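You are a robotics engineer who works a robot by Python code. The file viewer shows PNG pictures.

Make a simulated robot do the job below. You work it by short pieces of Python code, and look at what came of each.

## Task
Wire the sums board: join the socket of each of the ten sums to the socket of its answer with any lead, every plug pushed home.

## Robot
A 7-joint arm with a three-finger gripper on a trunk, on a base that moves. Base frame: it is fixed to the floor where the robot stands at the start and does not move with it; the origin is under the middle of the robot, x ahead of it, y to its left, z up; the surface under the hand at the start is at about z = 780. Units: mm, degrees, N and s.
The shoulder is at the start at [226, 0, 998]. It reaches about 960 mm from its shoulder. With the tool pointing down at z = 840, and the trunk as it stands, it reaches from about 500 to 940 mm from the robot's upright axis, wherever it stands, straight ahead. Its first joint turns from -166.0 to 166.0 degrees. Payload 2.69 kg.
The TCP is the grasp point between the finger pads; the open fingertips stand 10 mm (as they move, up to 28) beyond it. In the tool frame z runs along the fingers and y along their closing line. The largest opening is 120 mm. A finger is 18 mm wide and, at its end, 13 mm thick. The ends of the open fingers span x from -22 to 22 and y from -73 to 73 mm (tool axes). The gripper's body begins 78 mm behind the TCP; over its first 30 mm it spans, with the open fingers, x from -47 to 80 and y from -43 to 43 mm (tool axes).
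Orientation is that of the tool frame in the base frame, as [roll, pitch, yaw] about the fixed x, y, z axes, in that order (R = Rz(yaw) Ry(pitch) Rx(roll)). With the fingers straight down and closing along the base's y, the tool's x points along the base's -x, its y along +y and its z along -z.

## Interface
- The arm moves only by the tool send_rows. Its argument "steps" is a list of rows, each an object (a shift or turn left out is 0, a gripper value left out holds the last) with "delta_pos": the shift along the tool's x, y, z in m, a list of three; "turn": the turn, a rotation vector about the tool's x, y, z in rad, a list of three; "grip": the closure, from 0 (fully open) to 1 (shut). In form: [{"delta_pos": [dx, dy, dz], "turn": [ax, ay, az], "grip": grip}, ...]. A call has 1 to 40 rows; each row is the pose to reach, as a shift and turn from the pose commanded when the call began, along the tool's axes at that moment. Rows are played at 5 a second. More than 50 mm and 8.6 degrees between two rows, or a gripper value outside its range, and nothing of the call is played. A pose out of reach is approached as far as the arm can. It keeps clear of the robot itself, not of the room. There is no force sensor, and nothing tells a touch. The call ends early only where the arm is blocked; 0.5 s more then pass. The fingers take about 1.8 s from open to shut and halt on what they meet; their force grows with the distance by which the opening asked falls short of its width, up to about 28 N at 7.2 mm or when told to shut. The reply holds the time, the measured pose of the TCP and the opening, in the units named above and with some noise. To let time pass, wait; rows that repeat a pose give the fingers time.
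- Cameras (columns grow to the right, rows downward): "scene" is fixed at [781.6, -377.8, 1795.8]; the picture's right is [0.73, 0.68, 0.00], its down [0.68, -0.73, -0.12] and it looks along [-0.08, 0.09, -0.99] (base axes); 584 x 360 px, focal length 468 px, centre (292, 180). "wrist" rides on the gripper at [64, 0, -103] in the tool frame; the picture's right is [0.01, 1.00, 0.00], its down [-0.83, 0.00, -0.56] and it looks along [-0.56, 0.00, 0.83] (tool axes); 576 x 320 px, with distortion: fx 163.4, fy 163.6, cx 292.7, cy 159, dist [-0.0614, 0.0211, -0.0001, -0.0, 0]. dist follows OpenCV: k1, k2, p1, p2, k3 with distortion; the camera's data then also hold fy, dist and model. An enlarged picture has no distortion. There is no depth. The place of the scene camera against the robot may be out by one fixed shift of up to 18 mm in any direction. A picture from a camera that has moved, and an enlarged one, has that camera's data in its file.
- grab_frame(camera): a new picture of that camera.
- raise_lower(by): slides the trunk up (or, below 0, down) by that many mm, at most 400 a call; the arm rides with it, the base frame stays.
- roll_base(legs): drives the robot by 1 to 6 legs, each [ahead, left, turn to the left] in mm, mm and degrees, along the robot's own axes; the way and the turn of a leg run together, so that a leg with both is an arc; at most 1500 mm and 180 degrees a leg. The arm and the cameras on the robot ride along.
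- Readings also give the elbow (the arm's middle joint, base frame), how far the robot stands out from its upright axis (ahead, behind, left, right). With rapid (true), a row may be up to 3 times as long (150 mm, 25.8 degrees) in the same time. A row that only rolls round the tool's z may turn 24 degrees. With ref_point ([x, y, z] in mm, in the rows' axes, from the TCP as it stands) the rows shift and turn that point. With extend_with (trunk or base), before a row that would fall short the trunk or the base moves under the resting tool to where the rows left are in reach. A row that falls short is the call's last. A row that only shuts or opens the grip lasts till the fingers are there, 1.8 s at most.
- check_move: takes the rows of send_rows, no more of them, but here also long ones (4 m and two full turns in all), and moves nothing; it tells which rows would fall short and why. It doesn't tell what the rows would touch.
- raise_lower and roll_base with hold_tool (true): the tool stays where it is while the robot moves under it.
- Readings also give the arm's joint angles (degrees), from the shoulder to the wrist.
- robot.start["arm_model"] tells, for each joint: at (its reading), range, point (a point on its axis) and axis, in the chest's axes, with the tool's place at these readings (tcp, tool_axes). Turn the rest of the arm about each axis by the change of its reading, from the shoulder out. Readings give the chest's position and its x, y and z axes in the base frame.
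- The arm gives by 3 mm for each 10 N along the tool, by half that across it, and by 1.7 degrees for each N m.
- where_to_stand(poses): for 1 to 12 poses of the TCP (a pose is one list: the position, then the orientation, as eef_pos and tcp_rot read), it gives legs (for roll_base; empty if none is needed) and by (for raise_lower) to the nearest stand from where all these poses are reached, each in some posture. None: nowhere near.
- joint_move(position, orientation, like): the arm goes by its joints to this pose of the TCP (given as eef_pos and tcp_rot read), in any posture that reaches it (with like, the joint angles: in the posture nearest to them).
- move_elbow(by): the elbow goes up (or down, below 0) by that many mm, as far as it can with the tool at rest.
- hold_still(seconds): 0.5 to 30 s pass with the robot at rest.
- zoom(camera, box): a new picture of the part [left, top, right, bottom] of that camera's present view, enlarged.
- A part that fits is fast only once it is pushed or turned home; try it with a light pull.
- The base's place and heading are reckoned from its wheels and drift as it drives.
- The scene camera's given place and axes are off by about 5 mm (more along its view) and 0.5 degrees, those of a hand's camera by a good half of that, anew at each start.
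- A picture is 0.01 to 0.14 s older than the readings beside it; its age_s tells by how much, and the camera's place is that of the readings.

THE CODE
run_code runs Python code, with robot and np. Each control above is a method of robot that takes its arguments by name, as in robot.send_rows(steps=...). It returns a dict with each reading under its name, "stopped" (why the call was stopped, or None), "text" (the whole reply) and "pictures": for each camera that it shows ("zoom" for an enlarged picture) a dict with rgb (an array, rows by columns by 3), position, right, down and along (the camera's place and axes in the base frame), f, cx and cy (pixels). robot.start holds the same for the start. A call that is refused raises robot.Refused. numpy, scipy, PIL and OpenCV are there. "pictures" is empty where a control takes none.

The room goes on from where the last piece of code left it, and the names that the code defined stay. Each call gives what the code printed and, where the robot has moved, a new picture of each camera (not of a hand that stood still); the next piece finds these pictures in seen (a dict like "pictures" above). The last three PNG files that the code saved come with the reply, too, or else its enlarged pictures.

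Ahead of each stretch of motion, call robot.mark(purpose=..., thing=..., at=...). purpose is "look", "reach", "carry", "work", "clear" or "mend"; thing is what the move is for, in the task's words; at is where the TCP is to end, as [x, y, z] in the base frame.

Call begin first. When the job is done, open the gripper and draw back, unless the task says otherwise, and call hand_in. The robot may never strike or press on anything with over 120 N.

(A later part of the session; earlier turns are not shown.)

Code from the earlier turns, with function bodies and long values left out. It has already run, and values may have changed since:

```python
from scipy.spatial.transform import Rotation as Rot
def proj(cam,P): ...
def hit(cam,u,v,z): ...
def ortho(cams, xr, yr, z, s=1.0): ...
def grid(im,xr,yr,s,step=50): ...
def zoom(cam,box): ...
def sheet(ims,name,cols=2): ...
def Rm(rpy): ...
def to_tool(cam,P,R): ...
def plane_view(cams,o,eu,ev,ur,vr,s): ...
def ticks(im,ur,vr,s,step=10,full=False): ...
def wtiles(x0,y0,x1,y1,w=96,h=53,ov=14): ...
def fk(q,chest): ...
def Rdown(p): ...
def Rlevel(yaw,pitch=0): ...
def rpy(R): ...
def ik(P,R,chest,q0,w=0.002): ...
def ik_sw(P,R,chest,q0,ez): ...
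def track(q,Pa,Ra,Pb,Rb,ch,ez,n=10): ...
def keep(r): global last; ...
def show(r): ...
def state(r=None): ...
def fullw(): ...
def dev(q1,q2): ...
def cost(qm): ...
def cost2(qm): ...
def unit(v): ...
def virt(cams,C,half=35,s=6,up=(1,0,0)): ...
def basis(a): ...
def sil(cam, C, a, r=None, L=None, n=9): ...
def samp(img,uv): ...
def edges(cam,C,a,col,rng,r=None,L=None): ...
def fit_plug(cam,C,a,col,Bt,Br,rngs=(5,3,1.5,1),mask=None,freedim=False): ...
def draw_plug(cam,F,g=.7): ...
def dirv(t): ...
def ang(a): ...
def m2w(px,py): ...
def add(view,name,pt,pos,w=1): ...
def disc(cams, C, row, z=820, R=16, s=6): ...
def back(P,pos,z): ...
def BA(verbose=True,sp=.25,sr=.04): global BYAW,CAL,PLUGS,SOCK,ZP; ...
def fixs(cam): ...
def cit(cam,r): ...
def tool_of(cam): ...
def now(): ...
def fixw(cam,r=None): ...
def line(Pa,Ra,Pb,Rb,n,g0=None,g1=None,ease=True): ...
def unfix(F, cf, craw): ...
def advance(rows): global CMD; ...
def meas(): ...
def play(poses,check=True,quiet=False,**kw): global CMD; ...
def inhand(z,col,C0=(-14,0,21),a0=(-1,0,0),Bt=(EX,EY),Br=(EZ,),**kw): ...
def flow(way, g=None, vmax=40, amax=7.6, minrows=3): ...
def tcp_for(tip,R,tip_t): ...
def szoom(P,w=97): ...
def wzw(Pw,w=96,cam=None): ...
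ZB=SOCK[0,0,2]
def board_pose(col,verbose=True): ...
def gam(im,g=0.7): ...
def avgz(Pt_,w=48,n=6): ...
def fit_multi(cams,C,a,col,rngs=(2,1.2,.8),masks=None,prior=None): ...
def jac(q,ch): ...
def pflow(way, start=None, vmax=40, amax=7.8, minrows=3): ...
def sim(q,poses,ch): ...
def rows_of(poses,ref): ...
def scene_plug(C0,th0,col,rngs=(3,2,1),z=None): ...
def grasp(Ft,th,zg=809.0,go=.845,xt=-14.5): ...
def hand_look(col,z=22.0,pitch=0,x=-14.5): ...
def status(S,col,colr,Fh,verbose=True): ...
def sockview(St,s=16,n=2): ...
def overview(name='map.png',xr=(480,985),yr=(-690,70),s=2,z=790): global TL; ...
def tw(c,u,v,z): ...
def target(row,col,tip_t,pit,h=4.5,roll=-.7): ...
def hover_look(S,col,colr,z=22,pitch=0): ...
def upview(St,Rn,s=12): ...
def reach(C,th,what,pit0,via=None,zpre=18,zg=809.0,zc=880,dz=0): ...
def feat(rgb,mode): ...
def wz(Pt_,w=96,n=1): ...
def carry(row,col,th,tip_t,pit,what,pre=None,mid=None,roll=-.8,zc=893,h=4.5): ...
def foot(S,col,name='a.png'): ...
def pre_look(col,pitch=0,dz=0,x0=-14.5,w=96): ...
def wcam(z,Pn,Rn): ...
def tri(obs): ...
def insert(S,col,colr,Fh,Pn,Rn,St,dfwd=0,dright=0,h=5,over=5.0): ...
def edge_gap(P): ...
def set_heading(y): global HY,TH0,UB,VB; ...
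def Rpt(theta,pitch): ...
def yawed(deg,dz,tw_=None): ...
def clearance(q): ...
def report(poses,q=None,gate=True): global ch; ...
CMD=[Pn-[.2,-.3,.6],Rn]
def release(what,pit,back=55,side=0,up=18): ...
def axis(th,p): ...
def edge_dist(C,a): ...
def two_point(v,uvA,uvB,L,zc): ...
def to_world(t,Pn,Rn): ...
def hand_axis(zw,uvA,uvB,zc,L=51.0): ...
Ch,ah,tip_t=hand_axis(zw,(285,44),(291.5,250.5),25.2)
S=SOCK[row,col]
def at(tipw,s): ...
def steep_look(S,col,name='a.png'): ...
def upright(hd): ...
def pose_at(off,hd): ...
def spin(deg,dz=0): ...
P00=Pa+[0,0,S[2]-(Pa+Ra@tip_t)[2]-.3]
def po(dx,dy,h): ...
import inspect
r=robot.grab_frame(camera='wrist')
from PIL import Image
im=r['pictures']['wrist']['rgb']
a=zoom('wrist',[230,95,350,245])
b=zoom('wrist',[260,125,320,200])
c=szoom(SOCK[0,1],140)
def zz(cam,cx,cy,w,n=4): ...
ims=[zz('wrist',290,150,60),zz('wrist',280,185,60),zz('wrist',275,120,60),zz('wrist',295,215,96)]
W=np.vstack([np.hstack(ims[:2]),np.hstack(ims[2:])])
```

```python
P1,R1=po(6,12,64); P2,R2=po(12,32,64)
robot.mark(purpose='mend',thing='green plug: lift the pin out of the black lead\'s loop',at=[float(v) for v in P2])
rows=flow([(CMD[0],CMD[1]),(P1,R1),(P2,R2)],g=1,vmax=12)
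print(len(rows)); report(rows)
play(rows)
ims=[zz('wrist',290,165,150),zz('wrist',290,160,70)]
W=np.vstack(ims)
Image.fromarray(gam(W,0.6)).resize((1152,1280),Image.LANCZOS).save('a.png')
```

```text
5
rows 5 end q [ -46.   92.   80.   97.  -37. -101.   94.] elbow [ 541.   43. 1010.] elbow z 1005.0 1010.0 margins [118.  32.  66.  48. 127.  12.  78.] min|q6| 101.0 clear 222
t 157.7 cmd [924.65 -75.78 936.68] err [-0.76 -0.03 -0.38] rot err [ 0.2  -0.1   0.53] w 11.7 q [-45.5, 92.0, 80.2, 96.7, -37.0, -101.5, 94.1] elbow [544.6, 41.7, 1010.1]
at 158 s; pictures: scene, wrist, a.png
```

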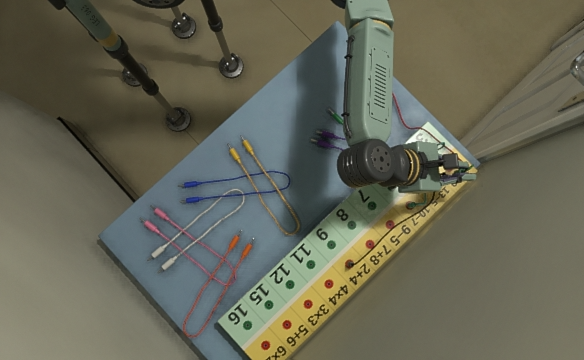

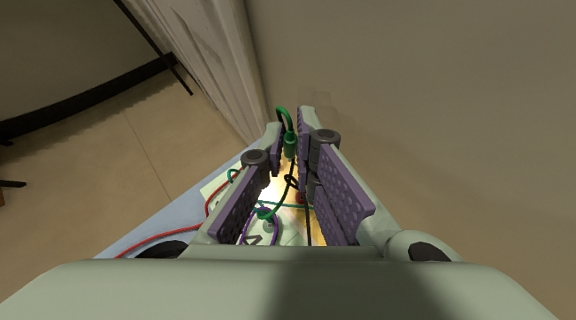

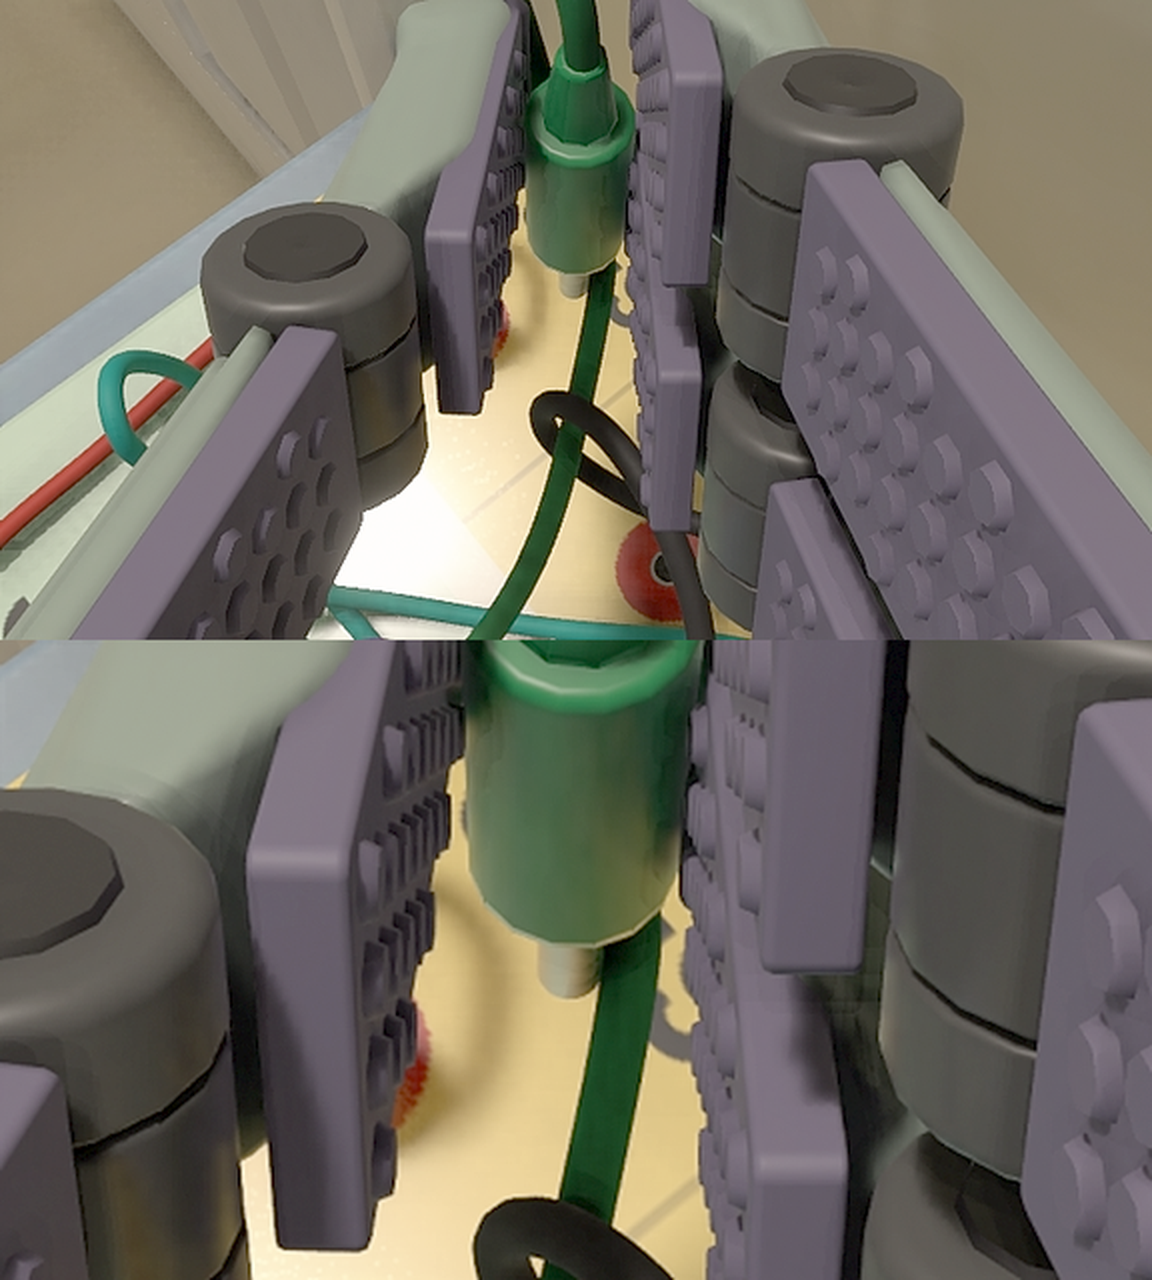

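```python
def zraw(cam,cx,cy,w,n=4):
    acc=None
    for i in range(n):
        a=zoom(cam,[cx-w/2,cy-w*0.2778,cx+w/2,cy+w*0.2778])
        acc=a['rgb'].astype(float) if acc is None else acc+a['rgb']
    a=dict(a); a['rgb']=(acc/n).astype(np.uint8); return a
A=zraw('wrist',292,182,48); B=zraw('wrist',292,205,96)
print(A['f'],A['cx'],A['cy'],A['position'],B['f'])
Image.fromarray(gam(np.vstack([A['rgb'],B['rgb']]),0.6)).resize((1152,1280),Image.LANCZOS).save('a.png')
c=szoom(np.array([880,-90,830.]),120)
Image.fromarray(gam(c['rgb'])).resize((1168,720),Image.LANCZOS).save('c.png')
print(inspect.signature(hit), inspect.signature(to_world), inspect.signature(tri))
```

```text
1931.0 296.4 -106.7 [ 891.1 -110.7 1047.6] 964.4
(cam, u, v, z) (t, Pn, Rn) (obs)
at 158 s; pictures: a.png, c.png
```

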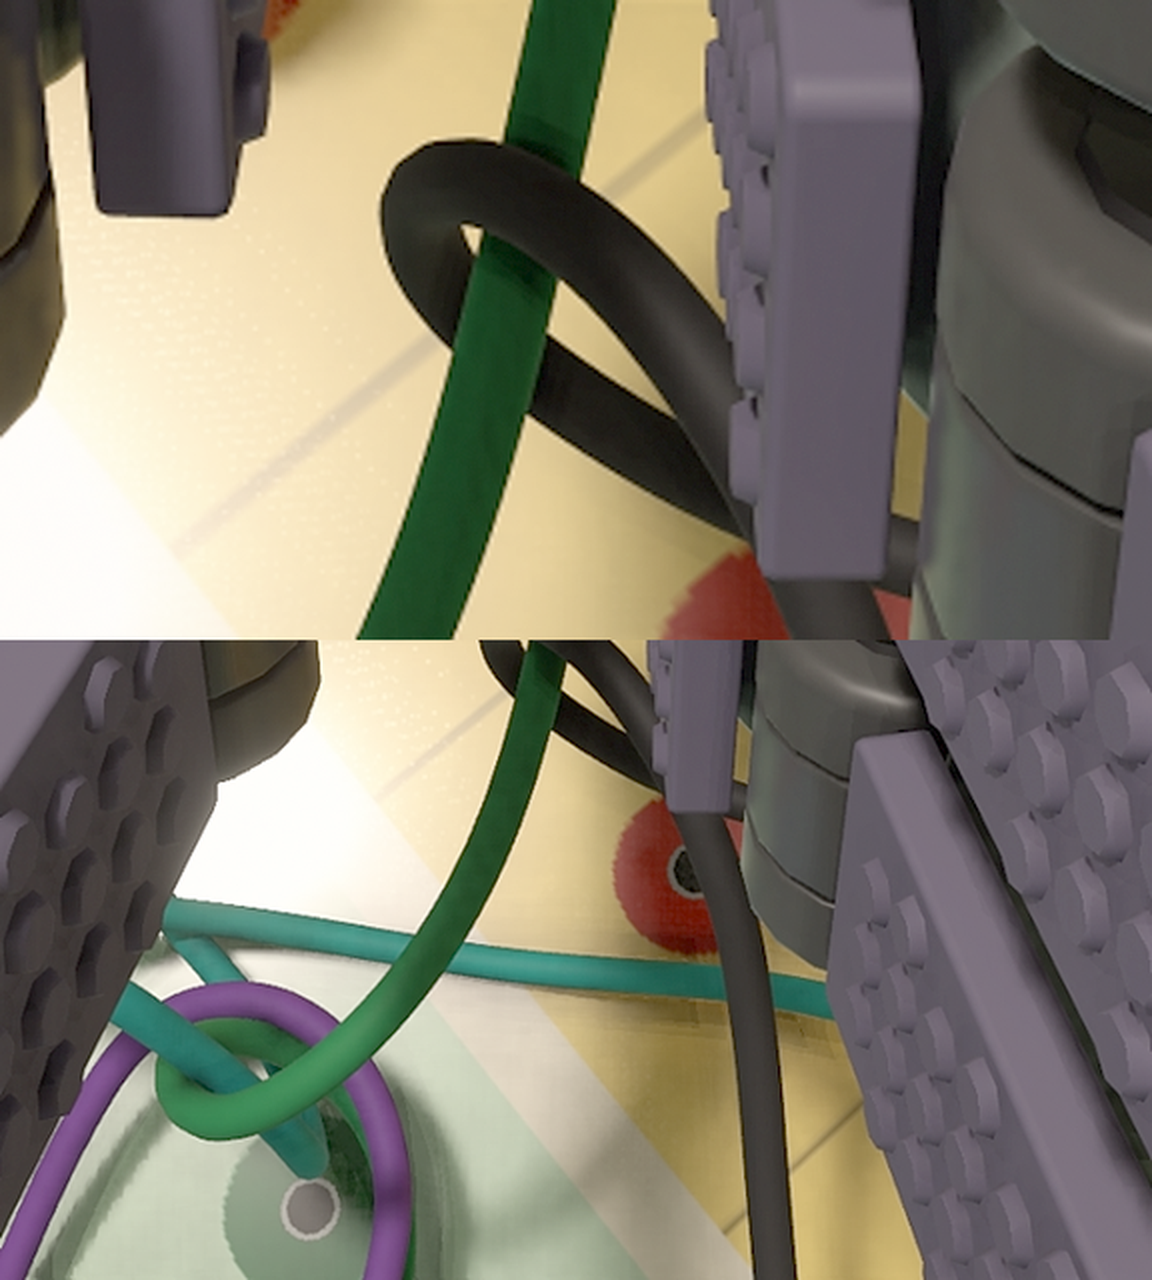

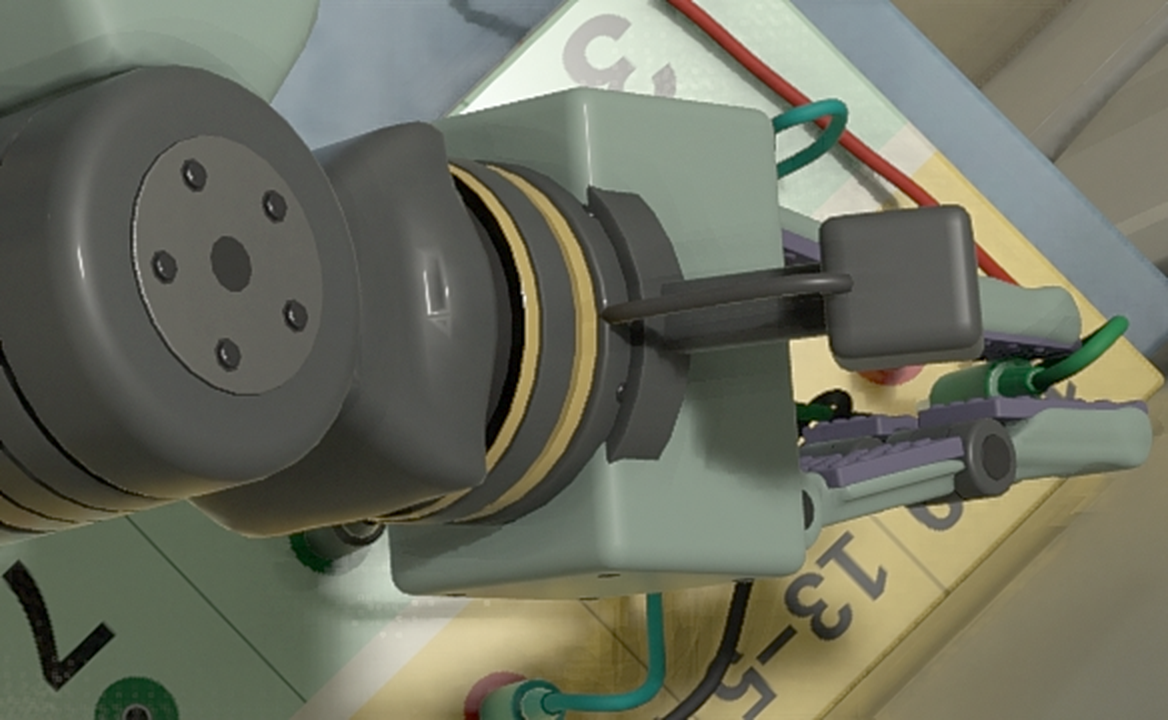

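```python
def ray(cam,u,v):
    d=np.array(cam['along'])+np.array(cam['right'])*(u-cam['cx'])/cam['f']+np.array(cam['down'])*(v-cam['cy'])/cam['f']
    return np.array(cam['position'],float),d/np.linalg.norm(d)
def tri2(a,b):
    (o1,d1),(o2,d2)=a,b
    M=np.array([d1,-d2]).T; t=np.linalg.lstsq(M,o2-o1,rcond=None)[0]
    p1=o1+t[0]*d1;p2=o2+t[1]*d2
    return (p1+p2)/2,np.linalg.norm(p1-p2),t
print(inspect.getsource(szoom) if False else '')
print(c['position'],c['f'])
print('hook',tri2(ray(A,500/2,180/2),ray(c,838/2,402/2)))
for z in (822,840,860,880):
    print(z,'hook',hit(A,250,100,z),'blk-lower',hit(A,450,275,z),'teal',hit(B,300,(978-640)/2,z),'tangle',hit(B,115,(1090-640)/2,z))
    print('    scene black',hit(c,742/2,590/2,z),hit(c,680/2,715/2,z),'teal',hit(c,655/2,600/2,z),hit(c,655/2,680/2,z))
print(SOCK[0,1],SOCK[1,1],hit(B,690/2,(872-640)/2,ZB),hit(B,310/2,(1210-640)/2,ZB))
```

```text
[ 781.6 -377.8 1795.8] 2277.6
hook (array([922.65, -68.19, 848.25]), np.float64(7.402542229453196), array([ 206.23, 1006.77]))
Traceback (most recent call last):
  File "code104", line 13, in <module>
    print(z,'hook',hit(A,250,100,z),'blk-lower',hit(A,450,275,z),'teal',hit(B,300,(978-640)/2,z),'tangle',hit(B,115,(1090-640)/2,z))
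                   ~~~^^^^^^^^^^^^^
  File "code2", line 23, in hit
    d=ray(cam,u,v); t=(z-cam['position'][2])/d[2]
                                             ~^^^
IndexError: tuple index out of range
at 158 s; pictures: none, as the robot has not moved
```

```python
import linecache
import ast
src=''.join(linecache.getlines('code2'))
t=ast.parse(src)
for n in t.body:
    if isinstance(n,ast.FunctionDef) and n.name=='ray':
        exec(compile(ast.Module([n],[]),'code2','exec'),globals())
def rayo(cam,u,v): return np.array(cam['position'],float),ray(cam,u,v)
for z in (822,840,860):
    print(z,'hook',hit(A,250,100,z),'blk-lower',hit(A,450,275,z),'teal',hit(B,300,(978-640)/2,z),'tangle',hit(B,115,(1090-640)/2,z))
    print('    scene black',hit(c,742/2,590/2,z),hit(c,680/2,715/2,z),'teal',hit(c,655/2,600/2,z),hit(c,655/2,680/2,z))
print(SOCK[0,1],SOCK[1,1],hit(B,690/2,(872-640)/2,ZB),hit(B,310/2,(1210-640)/2,ZB))
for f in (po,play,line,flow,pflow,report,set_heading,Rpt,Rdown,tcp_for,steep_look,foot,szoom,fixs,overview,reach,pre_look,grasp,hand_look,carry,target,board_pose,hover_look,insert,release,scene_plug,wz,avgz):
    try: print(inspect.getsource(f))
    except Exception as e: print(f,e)
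```

```text
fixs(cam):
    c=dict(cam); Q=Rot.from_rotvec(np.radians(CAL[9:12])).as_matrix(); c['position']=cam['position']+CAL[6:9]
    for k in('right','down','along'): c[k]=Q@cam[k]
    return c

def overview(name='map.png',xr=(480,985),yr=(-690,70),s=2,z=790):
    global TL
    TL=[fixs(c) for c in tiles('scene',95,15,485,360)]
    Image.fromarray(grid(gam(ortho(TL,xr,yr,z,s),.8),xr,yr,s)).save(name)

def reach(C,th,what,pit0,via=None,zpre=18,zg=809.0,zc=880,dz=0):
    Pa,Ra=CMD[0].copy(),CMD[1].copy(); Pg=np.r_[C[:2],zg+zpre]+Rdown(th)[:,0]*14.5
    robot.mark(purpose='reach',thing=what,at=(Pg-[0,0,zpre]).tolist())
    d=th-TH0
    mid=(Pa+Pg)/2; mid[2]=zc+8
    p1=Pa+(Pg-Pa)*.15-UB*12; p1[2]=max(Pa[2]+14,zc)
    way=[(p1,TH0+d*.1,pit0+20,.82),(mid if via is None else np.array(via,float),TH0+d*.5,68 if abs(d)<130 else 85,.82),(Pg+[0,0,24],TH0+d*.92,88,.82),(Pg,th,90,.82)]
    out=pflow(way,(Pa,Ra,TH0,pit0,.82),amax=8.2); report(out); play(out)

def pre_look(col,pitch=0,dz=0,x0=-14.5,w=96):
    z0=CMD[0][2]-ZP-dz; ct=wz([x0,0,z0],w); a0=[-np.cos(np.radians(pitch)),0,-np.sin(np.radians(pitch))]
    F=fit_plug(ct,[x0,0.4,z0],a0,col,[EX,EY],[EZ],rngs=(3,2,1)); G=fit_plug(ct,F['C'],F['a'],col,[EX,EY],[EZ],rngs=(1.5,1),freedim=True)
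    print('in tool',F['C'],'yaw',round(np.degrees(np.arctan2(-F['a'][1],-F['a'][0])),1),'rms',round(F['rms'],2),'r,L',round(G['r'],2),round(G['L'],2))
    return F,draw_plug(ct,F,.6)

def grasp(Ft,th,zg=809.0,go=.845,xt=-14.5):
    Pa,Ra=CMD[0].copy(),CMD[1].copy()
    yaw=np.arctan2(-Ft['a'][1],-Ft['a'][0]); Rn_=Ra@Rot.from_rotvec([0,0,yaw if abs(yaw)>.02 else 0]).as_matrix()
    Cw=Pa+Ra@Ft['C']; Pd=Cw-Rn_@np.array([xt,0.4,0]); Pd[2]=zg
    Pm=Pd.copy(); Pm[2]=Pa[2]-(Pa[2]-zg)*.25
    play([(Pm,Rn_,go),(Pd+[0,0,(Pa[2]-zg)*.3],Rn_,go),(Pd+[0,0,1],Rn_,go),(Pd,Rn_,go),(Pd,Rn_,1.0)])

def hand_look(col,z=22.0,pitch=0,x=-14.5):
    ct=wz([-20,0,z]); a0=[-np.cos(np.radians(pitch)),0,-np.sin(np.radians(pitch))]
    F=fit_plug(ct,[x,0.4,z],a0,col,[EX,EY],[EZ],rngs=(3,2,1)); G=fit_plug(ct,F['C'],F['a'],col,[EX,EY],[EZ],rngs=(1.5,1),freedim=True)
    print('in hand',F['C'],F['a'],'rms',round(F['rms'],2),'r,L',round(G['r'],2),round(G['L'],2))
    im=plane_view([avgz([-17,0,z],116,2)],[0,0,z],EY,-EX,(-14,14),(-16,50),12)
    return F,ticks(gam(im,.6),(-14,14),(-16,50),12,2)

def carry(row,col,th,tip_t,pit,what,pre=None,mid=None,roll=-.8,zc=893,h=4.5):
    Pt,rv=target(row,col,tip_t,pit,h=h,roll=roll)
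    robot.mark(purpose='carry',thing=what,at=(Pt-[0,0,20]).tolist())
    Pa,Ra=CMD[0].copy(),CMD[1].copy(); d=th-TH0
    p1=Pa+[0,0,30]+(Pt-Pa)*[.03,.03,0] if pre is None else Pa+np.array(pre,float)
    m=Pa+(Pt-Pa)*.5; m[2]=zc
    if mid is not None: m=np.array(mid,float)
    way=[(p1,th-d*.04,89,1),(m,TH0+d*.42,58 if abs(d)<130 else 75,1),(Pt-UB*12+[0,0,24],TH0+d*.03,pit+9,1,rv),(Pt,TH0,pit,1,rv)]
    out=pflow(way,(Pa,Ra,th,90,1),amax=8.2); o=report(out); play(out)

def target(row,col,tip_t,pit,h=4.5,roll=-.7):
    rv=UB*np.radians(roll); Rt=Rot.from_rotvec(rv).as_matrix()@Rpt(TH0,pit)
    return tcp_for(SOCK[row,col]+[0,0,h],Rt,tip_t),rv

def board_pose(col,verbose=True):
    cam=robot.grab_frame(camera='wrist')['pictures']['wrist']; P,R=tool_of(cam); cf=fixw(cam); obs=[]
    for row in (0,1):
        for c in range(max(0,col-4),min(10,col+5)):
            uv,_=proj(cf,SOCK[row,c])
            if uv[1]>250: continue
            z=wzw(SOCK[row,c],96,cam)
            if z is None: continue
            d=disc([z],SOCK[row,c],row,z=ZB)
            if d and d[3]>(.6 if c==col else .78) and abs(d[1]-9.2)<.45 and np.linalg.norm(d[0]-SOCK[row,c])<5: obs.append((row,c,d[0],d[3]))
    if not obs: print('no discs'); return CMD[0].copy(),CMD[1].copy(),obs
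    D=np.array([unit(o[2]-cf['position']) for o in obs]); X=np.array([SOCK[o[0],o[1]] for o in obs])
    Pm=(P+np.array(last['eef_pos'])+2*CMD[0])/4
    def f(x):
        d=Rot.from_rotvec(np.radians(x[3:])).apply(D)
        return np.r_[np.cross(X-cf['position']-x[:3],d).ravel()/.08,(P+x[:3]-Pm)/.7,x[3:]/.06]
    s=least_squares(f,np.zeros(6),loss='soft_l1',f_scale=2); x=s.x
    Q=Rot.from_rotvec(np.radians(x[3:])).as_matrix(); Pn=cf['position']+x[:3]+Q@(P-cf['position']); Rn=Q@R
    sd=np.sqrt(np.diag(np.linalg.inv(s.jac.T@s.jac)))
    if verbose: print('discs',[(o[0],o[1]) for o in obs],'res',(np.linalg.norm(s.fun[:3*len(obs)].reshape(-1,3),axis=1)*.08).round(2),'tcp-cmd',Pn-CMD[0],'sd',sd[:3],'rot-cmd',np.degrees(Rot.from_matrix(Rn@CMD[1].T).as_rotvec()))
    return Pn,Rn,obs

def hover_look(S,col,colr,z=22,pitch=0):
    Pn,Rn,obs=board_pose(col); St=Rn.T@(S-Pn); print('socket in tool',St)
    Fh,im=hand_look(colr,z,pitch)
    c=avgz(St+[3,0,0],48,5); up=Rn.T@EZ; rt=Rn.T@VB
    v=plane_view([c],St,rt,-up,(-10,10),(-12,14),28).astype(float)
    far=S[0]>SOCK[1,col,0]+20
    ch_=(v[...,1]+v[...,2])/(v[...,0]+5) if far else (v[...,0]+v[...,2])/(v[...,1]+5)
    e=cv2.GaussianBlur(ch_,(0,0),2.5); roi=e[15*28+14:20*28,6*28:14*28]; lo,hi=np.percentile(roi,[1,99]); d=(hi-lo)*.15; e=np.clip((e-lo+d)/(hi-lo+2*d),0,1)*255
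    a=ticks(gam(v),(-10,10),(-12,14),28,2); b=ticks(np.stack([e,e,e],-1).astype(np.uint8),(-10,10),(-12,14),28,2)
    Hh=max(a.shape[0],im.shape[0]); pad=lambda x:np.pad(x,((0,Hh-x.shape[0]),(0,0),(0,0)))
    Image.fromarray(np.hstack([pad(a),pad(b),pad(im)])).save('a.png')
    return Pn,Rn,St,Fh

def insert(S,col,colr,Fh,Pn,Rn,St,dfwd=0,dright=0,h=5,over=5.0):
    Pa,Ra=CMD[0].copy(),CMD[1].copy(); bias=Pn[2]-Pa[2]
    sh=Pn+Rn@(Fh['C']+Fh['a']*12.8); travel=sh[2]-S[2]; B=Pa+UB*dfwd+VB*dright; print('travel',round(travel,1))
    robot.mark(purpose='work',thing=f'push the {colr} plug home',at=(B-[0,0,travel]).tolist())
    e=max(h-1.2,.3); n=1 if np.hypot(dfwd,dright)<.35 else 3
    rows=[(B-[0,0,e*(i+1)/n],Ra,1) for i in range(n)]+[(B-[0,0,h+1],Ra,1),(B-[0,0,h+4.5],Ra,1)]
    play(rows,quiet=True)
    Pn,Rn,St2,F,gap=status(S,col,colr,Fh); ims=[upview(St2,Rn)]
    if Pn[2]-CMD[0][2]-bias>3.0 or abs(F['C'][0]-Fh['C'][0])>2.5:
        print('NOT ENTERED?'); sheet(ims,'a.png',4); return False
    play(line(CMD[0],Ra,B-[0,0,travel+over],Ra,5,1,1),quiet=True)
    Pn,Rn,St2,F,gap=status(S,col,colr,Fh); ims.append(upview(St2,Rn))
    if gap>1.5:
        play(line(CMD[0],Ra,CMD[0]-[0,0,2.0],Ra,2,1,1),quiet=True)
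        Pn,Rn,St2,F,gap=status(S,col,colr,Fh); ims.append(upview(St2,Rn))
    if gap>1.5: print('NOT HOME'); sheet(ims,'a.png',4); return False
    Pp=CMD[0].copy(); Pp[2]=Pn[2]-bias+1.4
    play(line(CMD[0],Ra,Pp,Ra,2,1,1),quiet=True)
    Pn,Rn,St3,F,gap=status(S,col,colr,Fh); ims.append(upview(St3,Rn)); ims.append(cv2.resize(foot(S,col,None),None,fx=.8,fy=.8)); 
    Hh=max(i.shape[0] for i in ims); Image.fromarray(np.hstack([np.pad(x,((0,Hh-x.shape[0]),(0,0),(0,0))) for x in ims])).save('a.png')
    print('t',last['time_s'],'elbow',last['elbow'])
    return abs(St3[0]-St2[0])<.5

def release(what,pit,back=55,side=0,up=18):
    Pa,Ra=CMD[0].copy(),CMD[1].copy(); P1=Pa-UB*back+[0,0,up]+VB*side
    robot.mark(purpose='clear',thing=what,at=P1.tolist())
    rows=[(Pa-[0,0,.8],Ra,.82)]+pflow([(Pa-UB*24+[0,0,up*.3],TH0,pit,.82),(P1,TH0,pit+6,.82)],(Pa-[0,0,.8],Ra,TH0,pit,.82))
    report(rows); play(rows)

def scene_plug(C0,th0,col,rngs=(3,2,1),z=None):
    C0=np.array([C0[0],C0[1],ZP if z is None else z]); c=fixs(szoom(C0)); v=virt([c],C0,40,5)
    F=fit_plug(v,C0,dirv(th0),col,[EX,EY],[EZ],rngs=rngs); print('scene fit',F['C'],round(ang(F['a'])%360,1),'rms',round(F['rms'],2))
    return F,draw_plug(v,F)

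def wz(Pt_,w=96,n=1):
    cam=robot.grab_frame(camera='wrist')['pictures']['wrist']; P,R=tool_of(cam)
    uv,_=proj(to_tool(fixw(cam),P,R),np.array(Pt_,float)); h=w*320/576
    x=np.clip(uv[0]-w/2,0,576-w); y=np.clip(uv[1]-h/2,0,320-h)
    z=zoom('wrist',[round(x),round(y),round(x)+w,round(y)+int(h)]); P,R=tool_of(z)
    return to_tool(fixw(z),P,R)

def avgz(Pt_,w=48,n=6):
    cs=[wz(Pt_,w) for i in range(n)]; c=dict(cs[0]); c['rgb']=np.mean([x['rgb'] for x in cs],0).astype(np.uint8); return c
at 158 s; pictures: none, as the robot has not moved
```

```python
for z in (822,840,860):
    print(z,'hook',hit(A,250,100,z),'blk-lower',hit(A,450,275,z),'teal',hit(B,300,(978-640)/2,z),'tangle',hit(B,115,(1090-640)/2,z))
    print('    scene black',hit(fixs(c),742/2,590/2,z),hit(fixs(c),680/2,715/2,z),'teal',hit(fixs(c),655/2,600/2,z),hit(fixs(c),655/2,680/2,z))
print(SOCK[0,1],SOCK[1,1],hit(B,690/2,(872-640)/2,ZB),hit(B,310/2,(1210-640)/2,ZB))
print('hook',tri2(rayo(fixw(A),500/2,180/2),rayo(fixs(c),838/2,402/2)))
```

```text
822 hook [930.03 -62.13 822.  ] blk-lower [932.18 -93.58 822.  ] teal [906.49 -96.86 822.  ] tangle [868.85 -76.84 822.  ]
    scene black [ 937.76 -102.02  822.  ] [ 945.8  -131.51  822.  ] teal [ 925.53 -116.56  822.  ] [ 936.92 -129.54  822.  ]
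840 hook [926.92 -66.01 840.  ] blk-lower [928.9  -94.95 840.  ] teal [905.27 -97.97 840.  ] tangle [870.62 -79.55 840.  ]
    scene black [ 934.87 -107.24  840.  ] [ 942.77 -136.18  840.  ] teal [ 922.87 -121.51  840.  ] [ 934.05 -134.25  840.  ]
860 hook [923.47 -70.31 860.  ] blk-lower [925.26 -96.47 860.  ] teal [903.9  -99.19 860.  ] tangle [872.59 -82.55 860.  ]
    scene black [ 931.67 -113.04  860.  ] [ 939.4  -141.38  860.  ] teal [ 919.92 -127.01  860.  ] [ 930.87 -139.49  860.  ]
[922.1  -98.05 820.57] [868.52 -94.87 820.57] [922.33 -95.6  820.57] [866.93 -92.13 820.57]
hook (array([915.03, -84.02, 903.83]), np.float64(2.3944422708020117), array([139.64, 950.55]))
at 158 s; pictures: none, as the robot has not moved
```

```python
R48=CMD[1].copy(); TIP0=S+np.zeros(3)
OFF=(P00+R48@tip_t)-S; print('po offset',OFF)
def ps(dx,dy,h,hy):
    R=Rot.from_euler('z',hy-48.5,degrees=True).as_matrix()@R48
    return (S+OFF+[dx,dy,h]-R@tip_t,R)
w=[ps(13,28,48,36),ps(12,20,24,18)]
robot.mark(purpose='mend',thing='green plug: come down outside the black loop',at=w[-1][0].tolist())
rows=flow(w,g=1,vmax=12,amax=6); report(rows); play(rows)
set_heading(18)
def view2(name='a.png',w1=190,w2=80,cy=175):
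    ims=[zz('wrist',290,cy,w1),zz('wrist',290,160,w2)]
    Image.fromarray(gam(np.vstack(ims),0.6)).resize((1152,1280),Image.LANCZOS).save(name)
view2()
c=szoom(np.array([900,-100,830.]),97)
Image.fromarray(gam(c['rgb'])).resize((1168,720),Image.LANCZOS).save('c.png')
```

```text
po offset [ 0.3  -0.11 -0.3 ]
rows 7 end q [-61.  86.  81. 109. -40. -74. 115.] elbow [469. 108. 972.] elbow z 972.0 1006.0 margins [103.  33.  66.  38. 124.  16.  57.] min|q6| 74.0 clear 201
t 160.3 cmd [921.12 -81.5  896.68] err [-1.1   0.84 -1.42] rot err [0.03 0.15 0.41] w 11.7 q [-61.1, 85.9, 81.1, 109.2, -39.9, -74.3, 114.7] elbow [468.1, 106.5, 970.7]
at 160 s; pictures: scene, wrist, a.png, c.png
```

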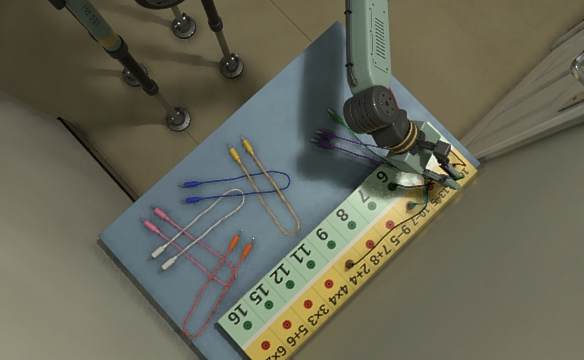

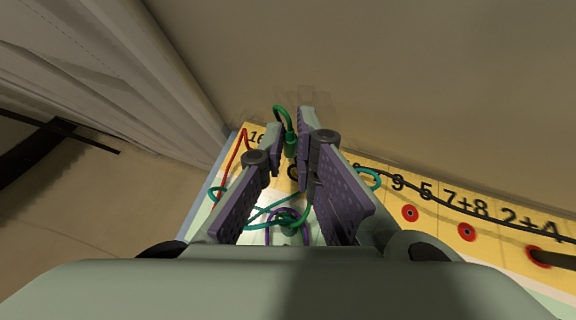

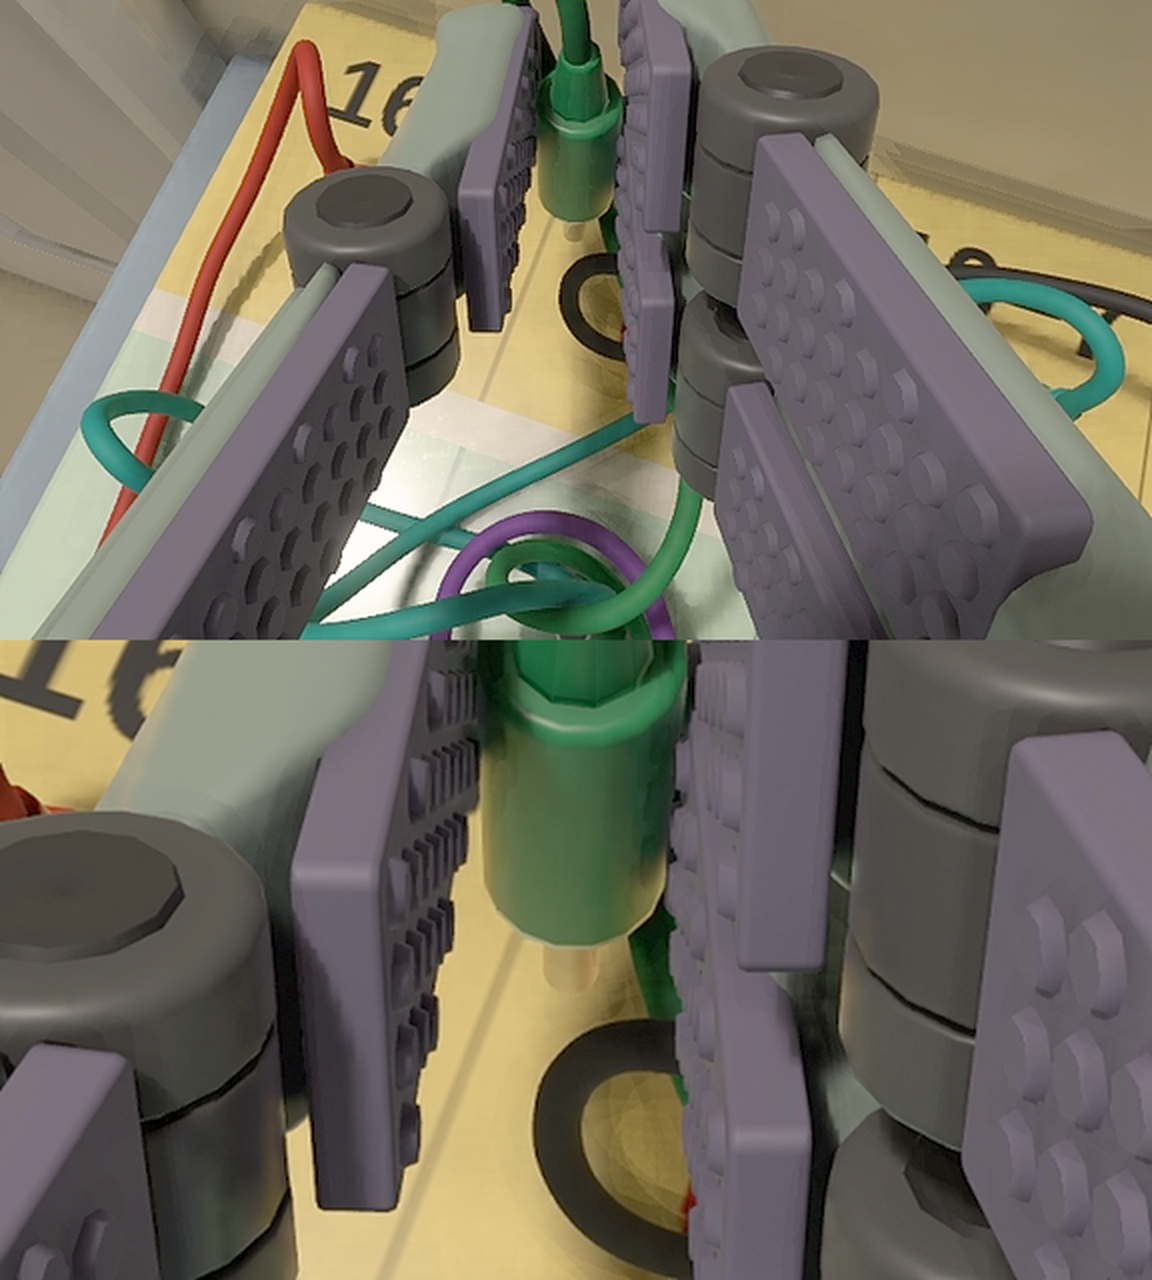

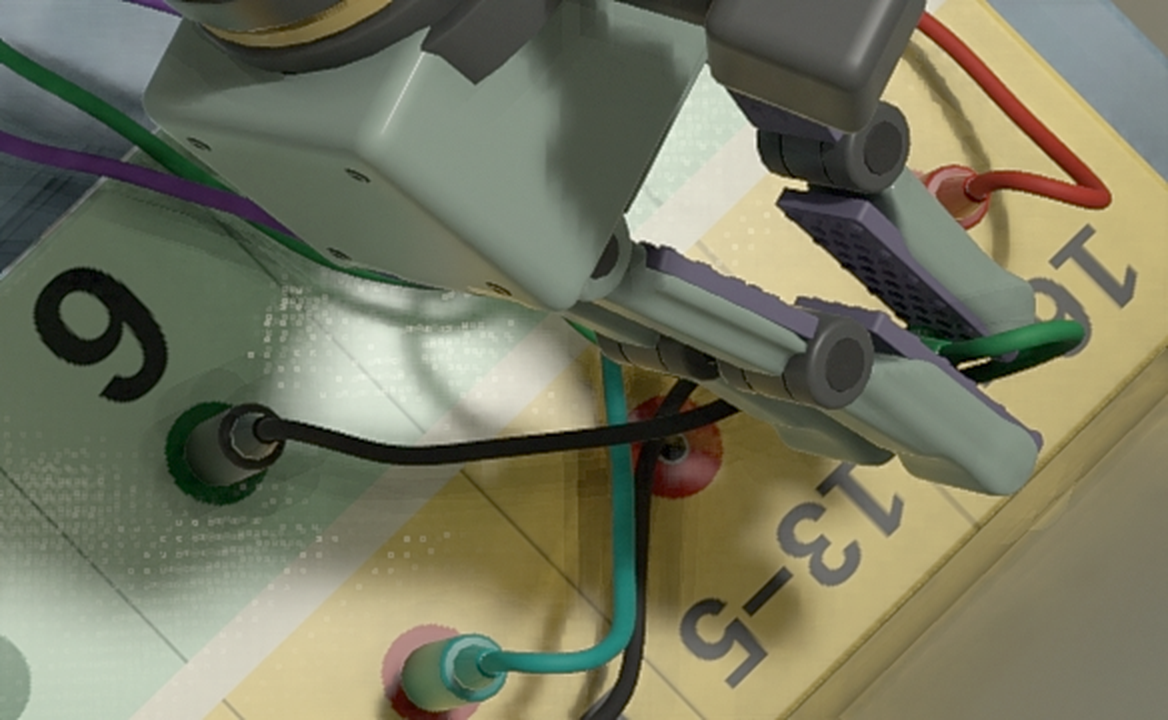

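```python
w=[ps(13,21,10,18),ps(10,16,4,18),ps(0,0,4,18),ps(-9,-13,4,18)]
robot.mark(purpose='mend',thing='green plug: comb the black loop off far socket 13-5',at=w[-1][0].tolist())
rows=flow(w,g=1,vmax=9,amax=6); report(rows); play(rows)
view2()
c=szoom(np.array([900,-100,830.]),97)
Image.fromarray(gam(c['rgb'])).resize((1168,720),Image.LANCZOS).save('c.png')
```

```text
rows 8 end q [-60.  84.  83. 114. -36. -78. 110.] elbow [474. 103. 960.] elbow z 960.0 968.0 margins [103.  39.  64.  33. 125.  37.  57.] min|q6| 73.0 clear 187
t 162.1 cmd [ 900.12 -114.5   876.68] err [ 0.77 -1.73 -0.49] rot err [0.03 0.08 0.36] w 11.7 q [-59.7, 84.3, 83.2, 114.3, -36.1, -78.3, 109.7] elbow [477.0, 101.0, 960.6]
at 162 s; pictures: scene, wrist, a.png, c.png
```

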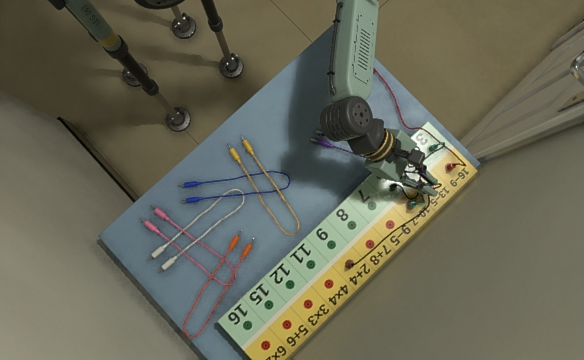

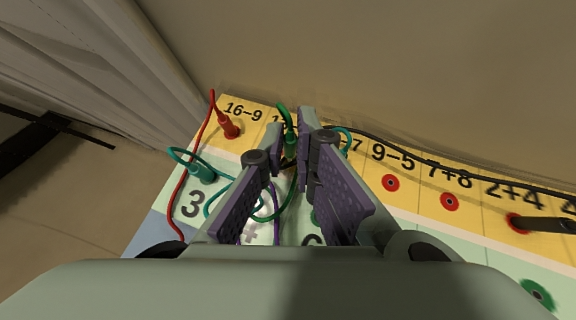

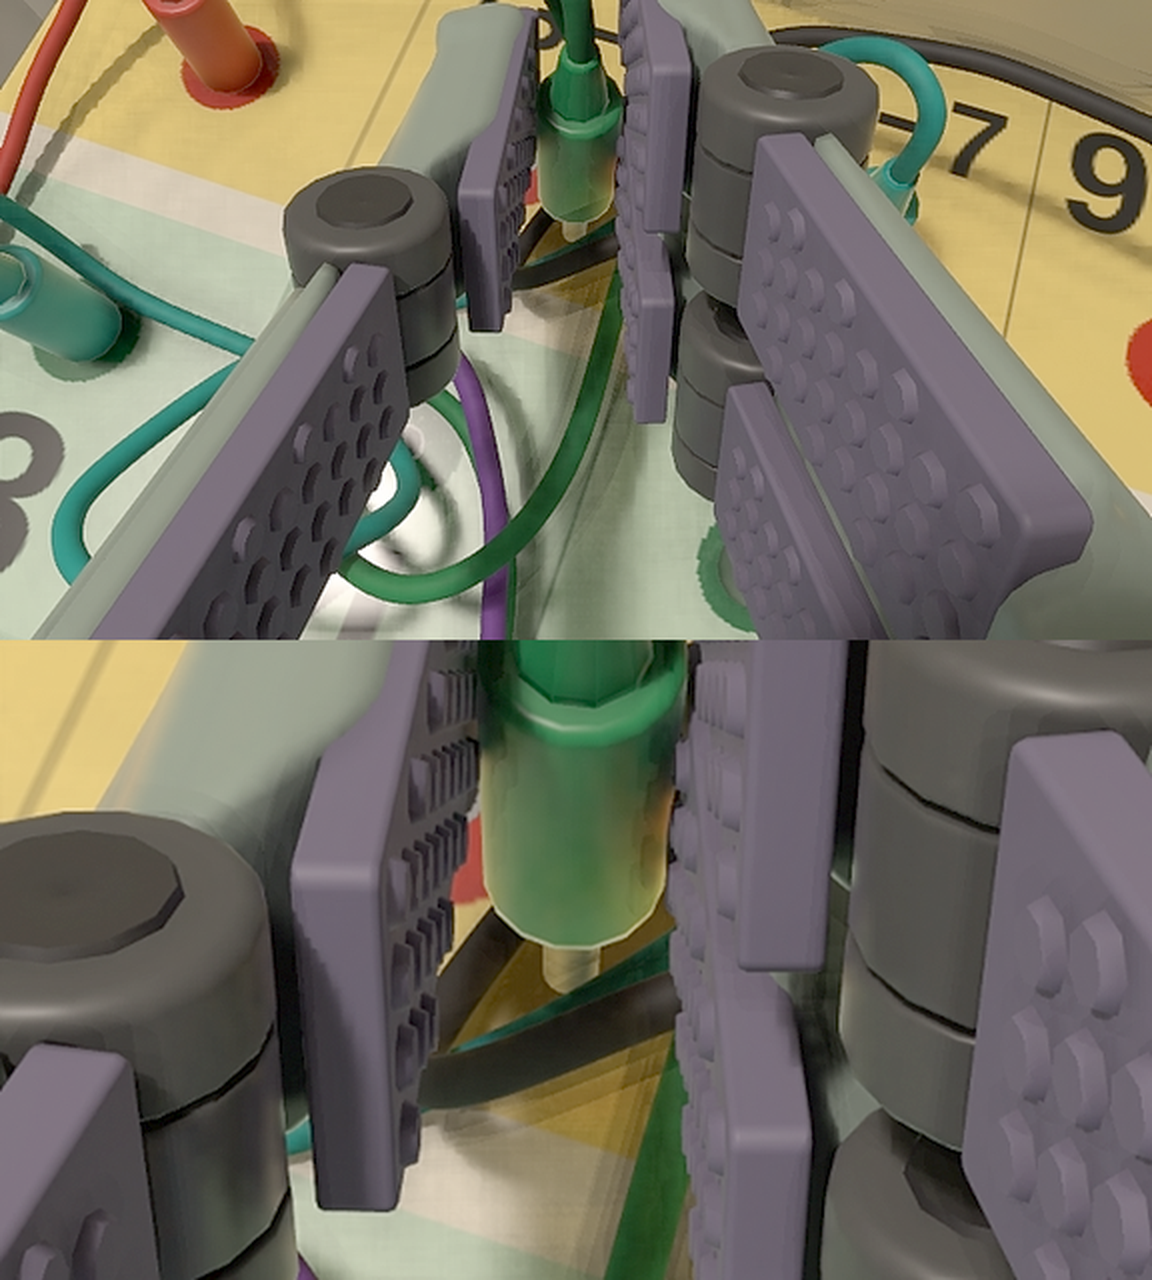

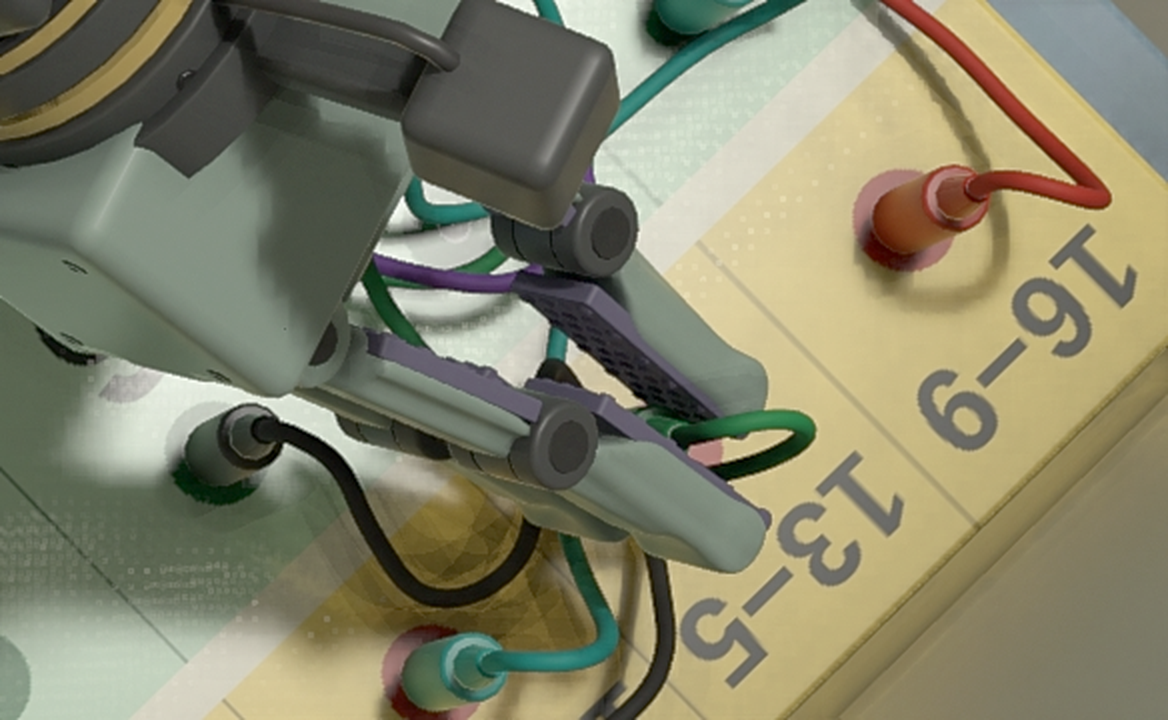

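```python
A=zraw('wrist',288,160,40,6)
Image.fromarray(gam(A['rgb'],0.55)).resize((1728,960),Image.LANCZOS).save('a.png')
print(A['f']*3)
Af=fixw(A); print(Af['position'], proj(Af,S)[0]*3)
```

```text
6829.799999999999
[ 855.35 -132.49  979.3 ] [465.3   22.54]
at 162 s; pictures: a.png
```

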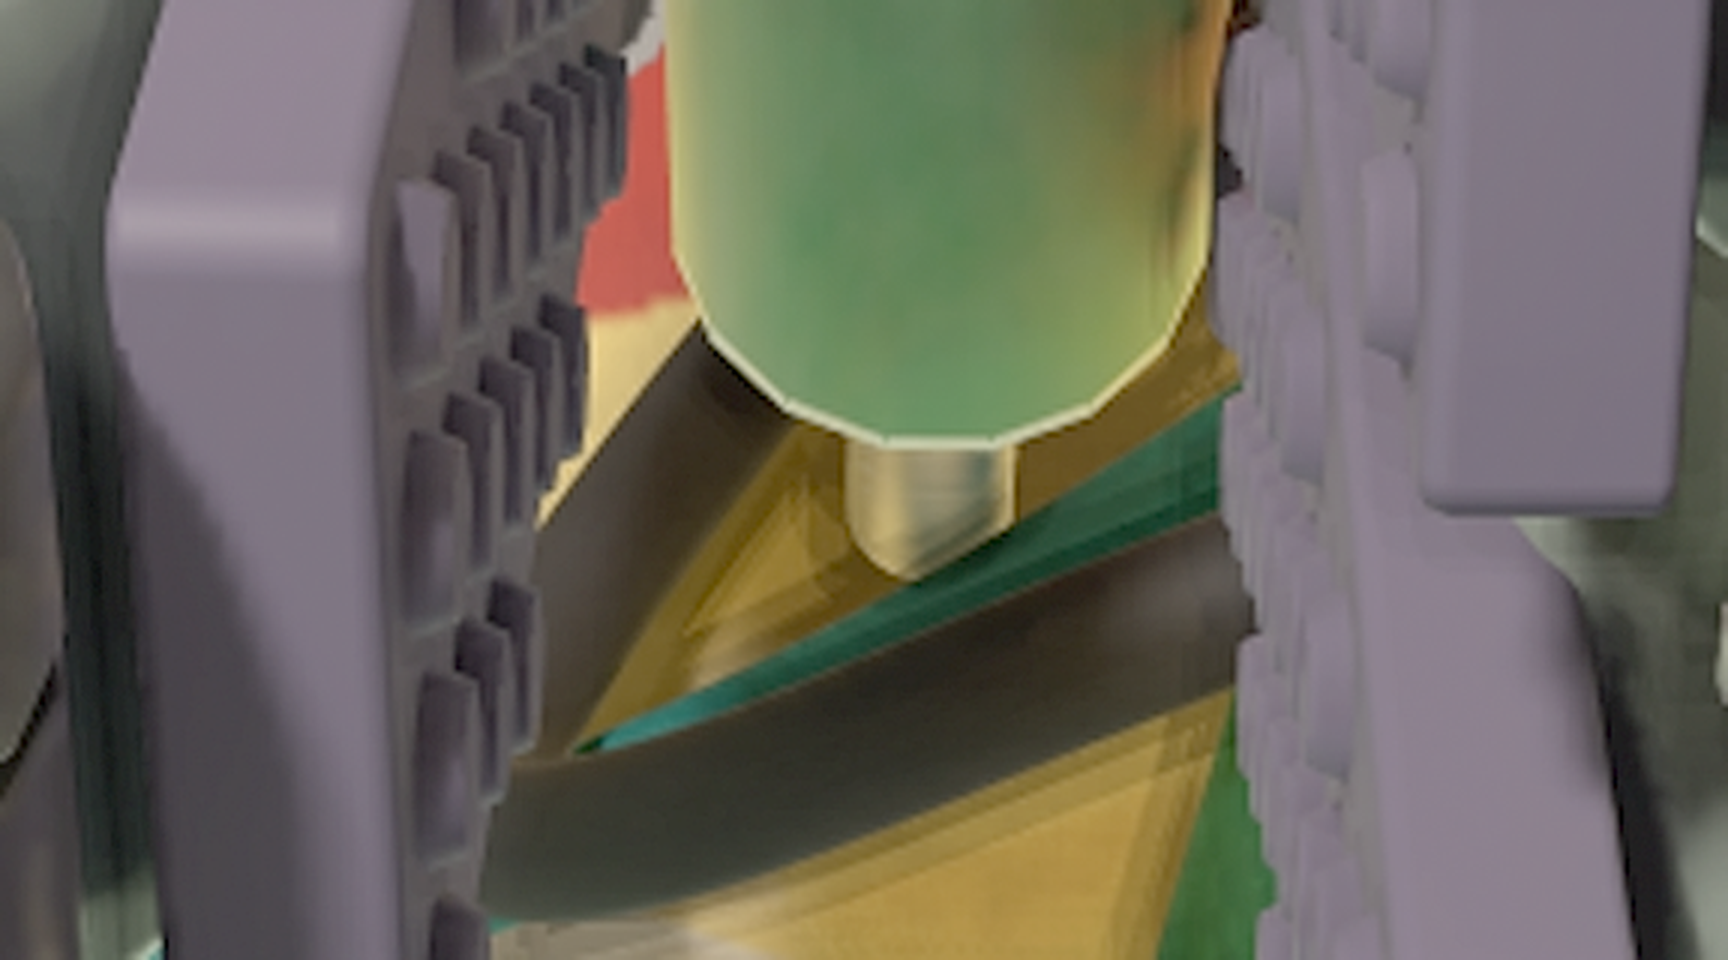

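```python
w=[ps(-9,-13,9.5,18),ps(-4,-6,10.5,18),ps(0.2,-0.6,8,18),ps(0.2,-0.6,5,18)]
robot.mark(purpose='carry',thing='green plug to the socket of 13-5',at=ps(0,0,-15,18)[0].tolist())
rows=flow(w,g=1,vmax=6,amax=6); rows+=[rows[-1]]; report(rows); play(rows)
Pn,Rn,St=steep_look(S,1,'b.png')
view2()
```

```text
rows 7 end q [-60.  84.  83. 112. -37. -76. 112.] elbow [472. 104. 960.] elbow z 960.0 963.0 margins [104.  39.  64.  33. 127.  37.  60.] min|q6| 76.0 clear 187
t 163.8 cmd [ 909.32 -102.1   877.68] err [ 0.41 -0.11  0.  ] rot err [0.06 0.1  0.33] w 11.7 q [-60.4, 83.7, 83.5, 112.2, -35.9, -76.1, 111.3] elbow [471.9, 104.3, 960.3]
discs [(0, 0), (0, 3), (0, 4)] res [0.04 0.02 0.03] tcp-cmd [-0.39  0.67  0.03] sd [0.18 0.22 0.12] rot-cmd [0.04 0.11 0.43]
socket in tool [-38.99   0.43  43.93] tip-socket [-0.02  0.09  4.71]
view elevation 68.81339609366783
at 164 s; pictures: scene, wrist, b.png, a.png
```

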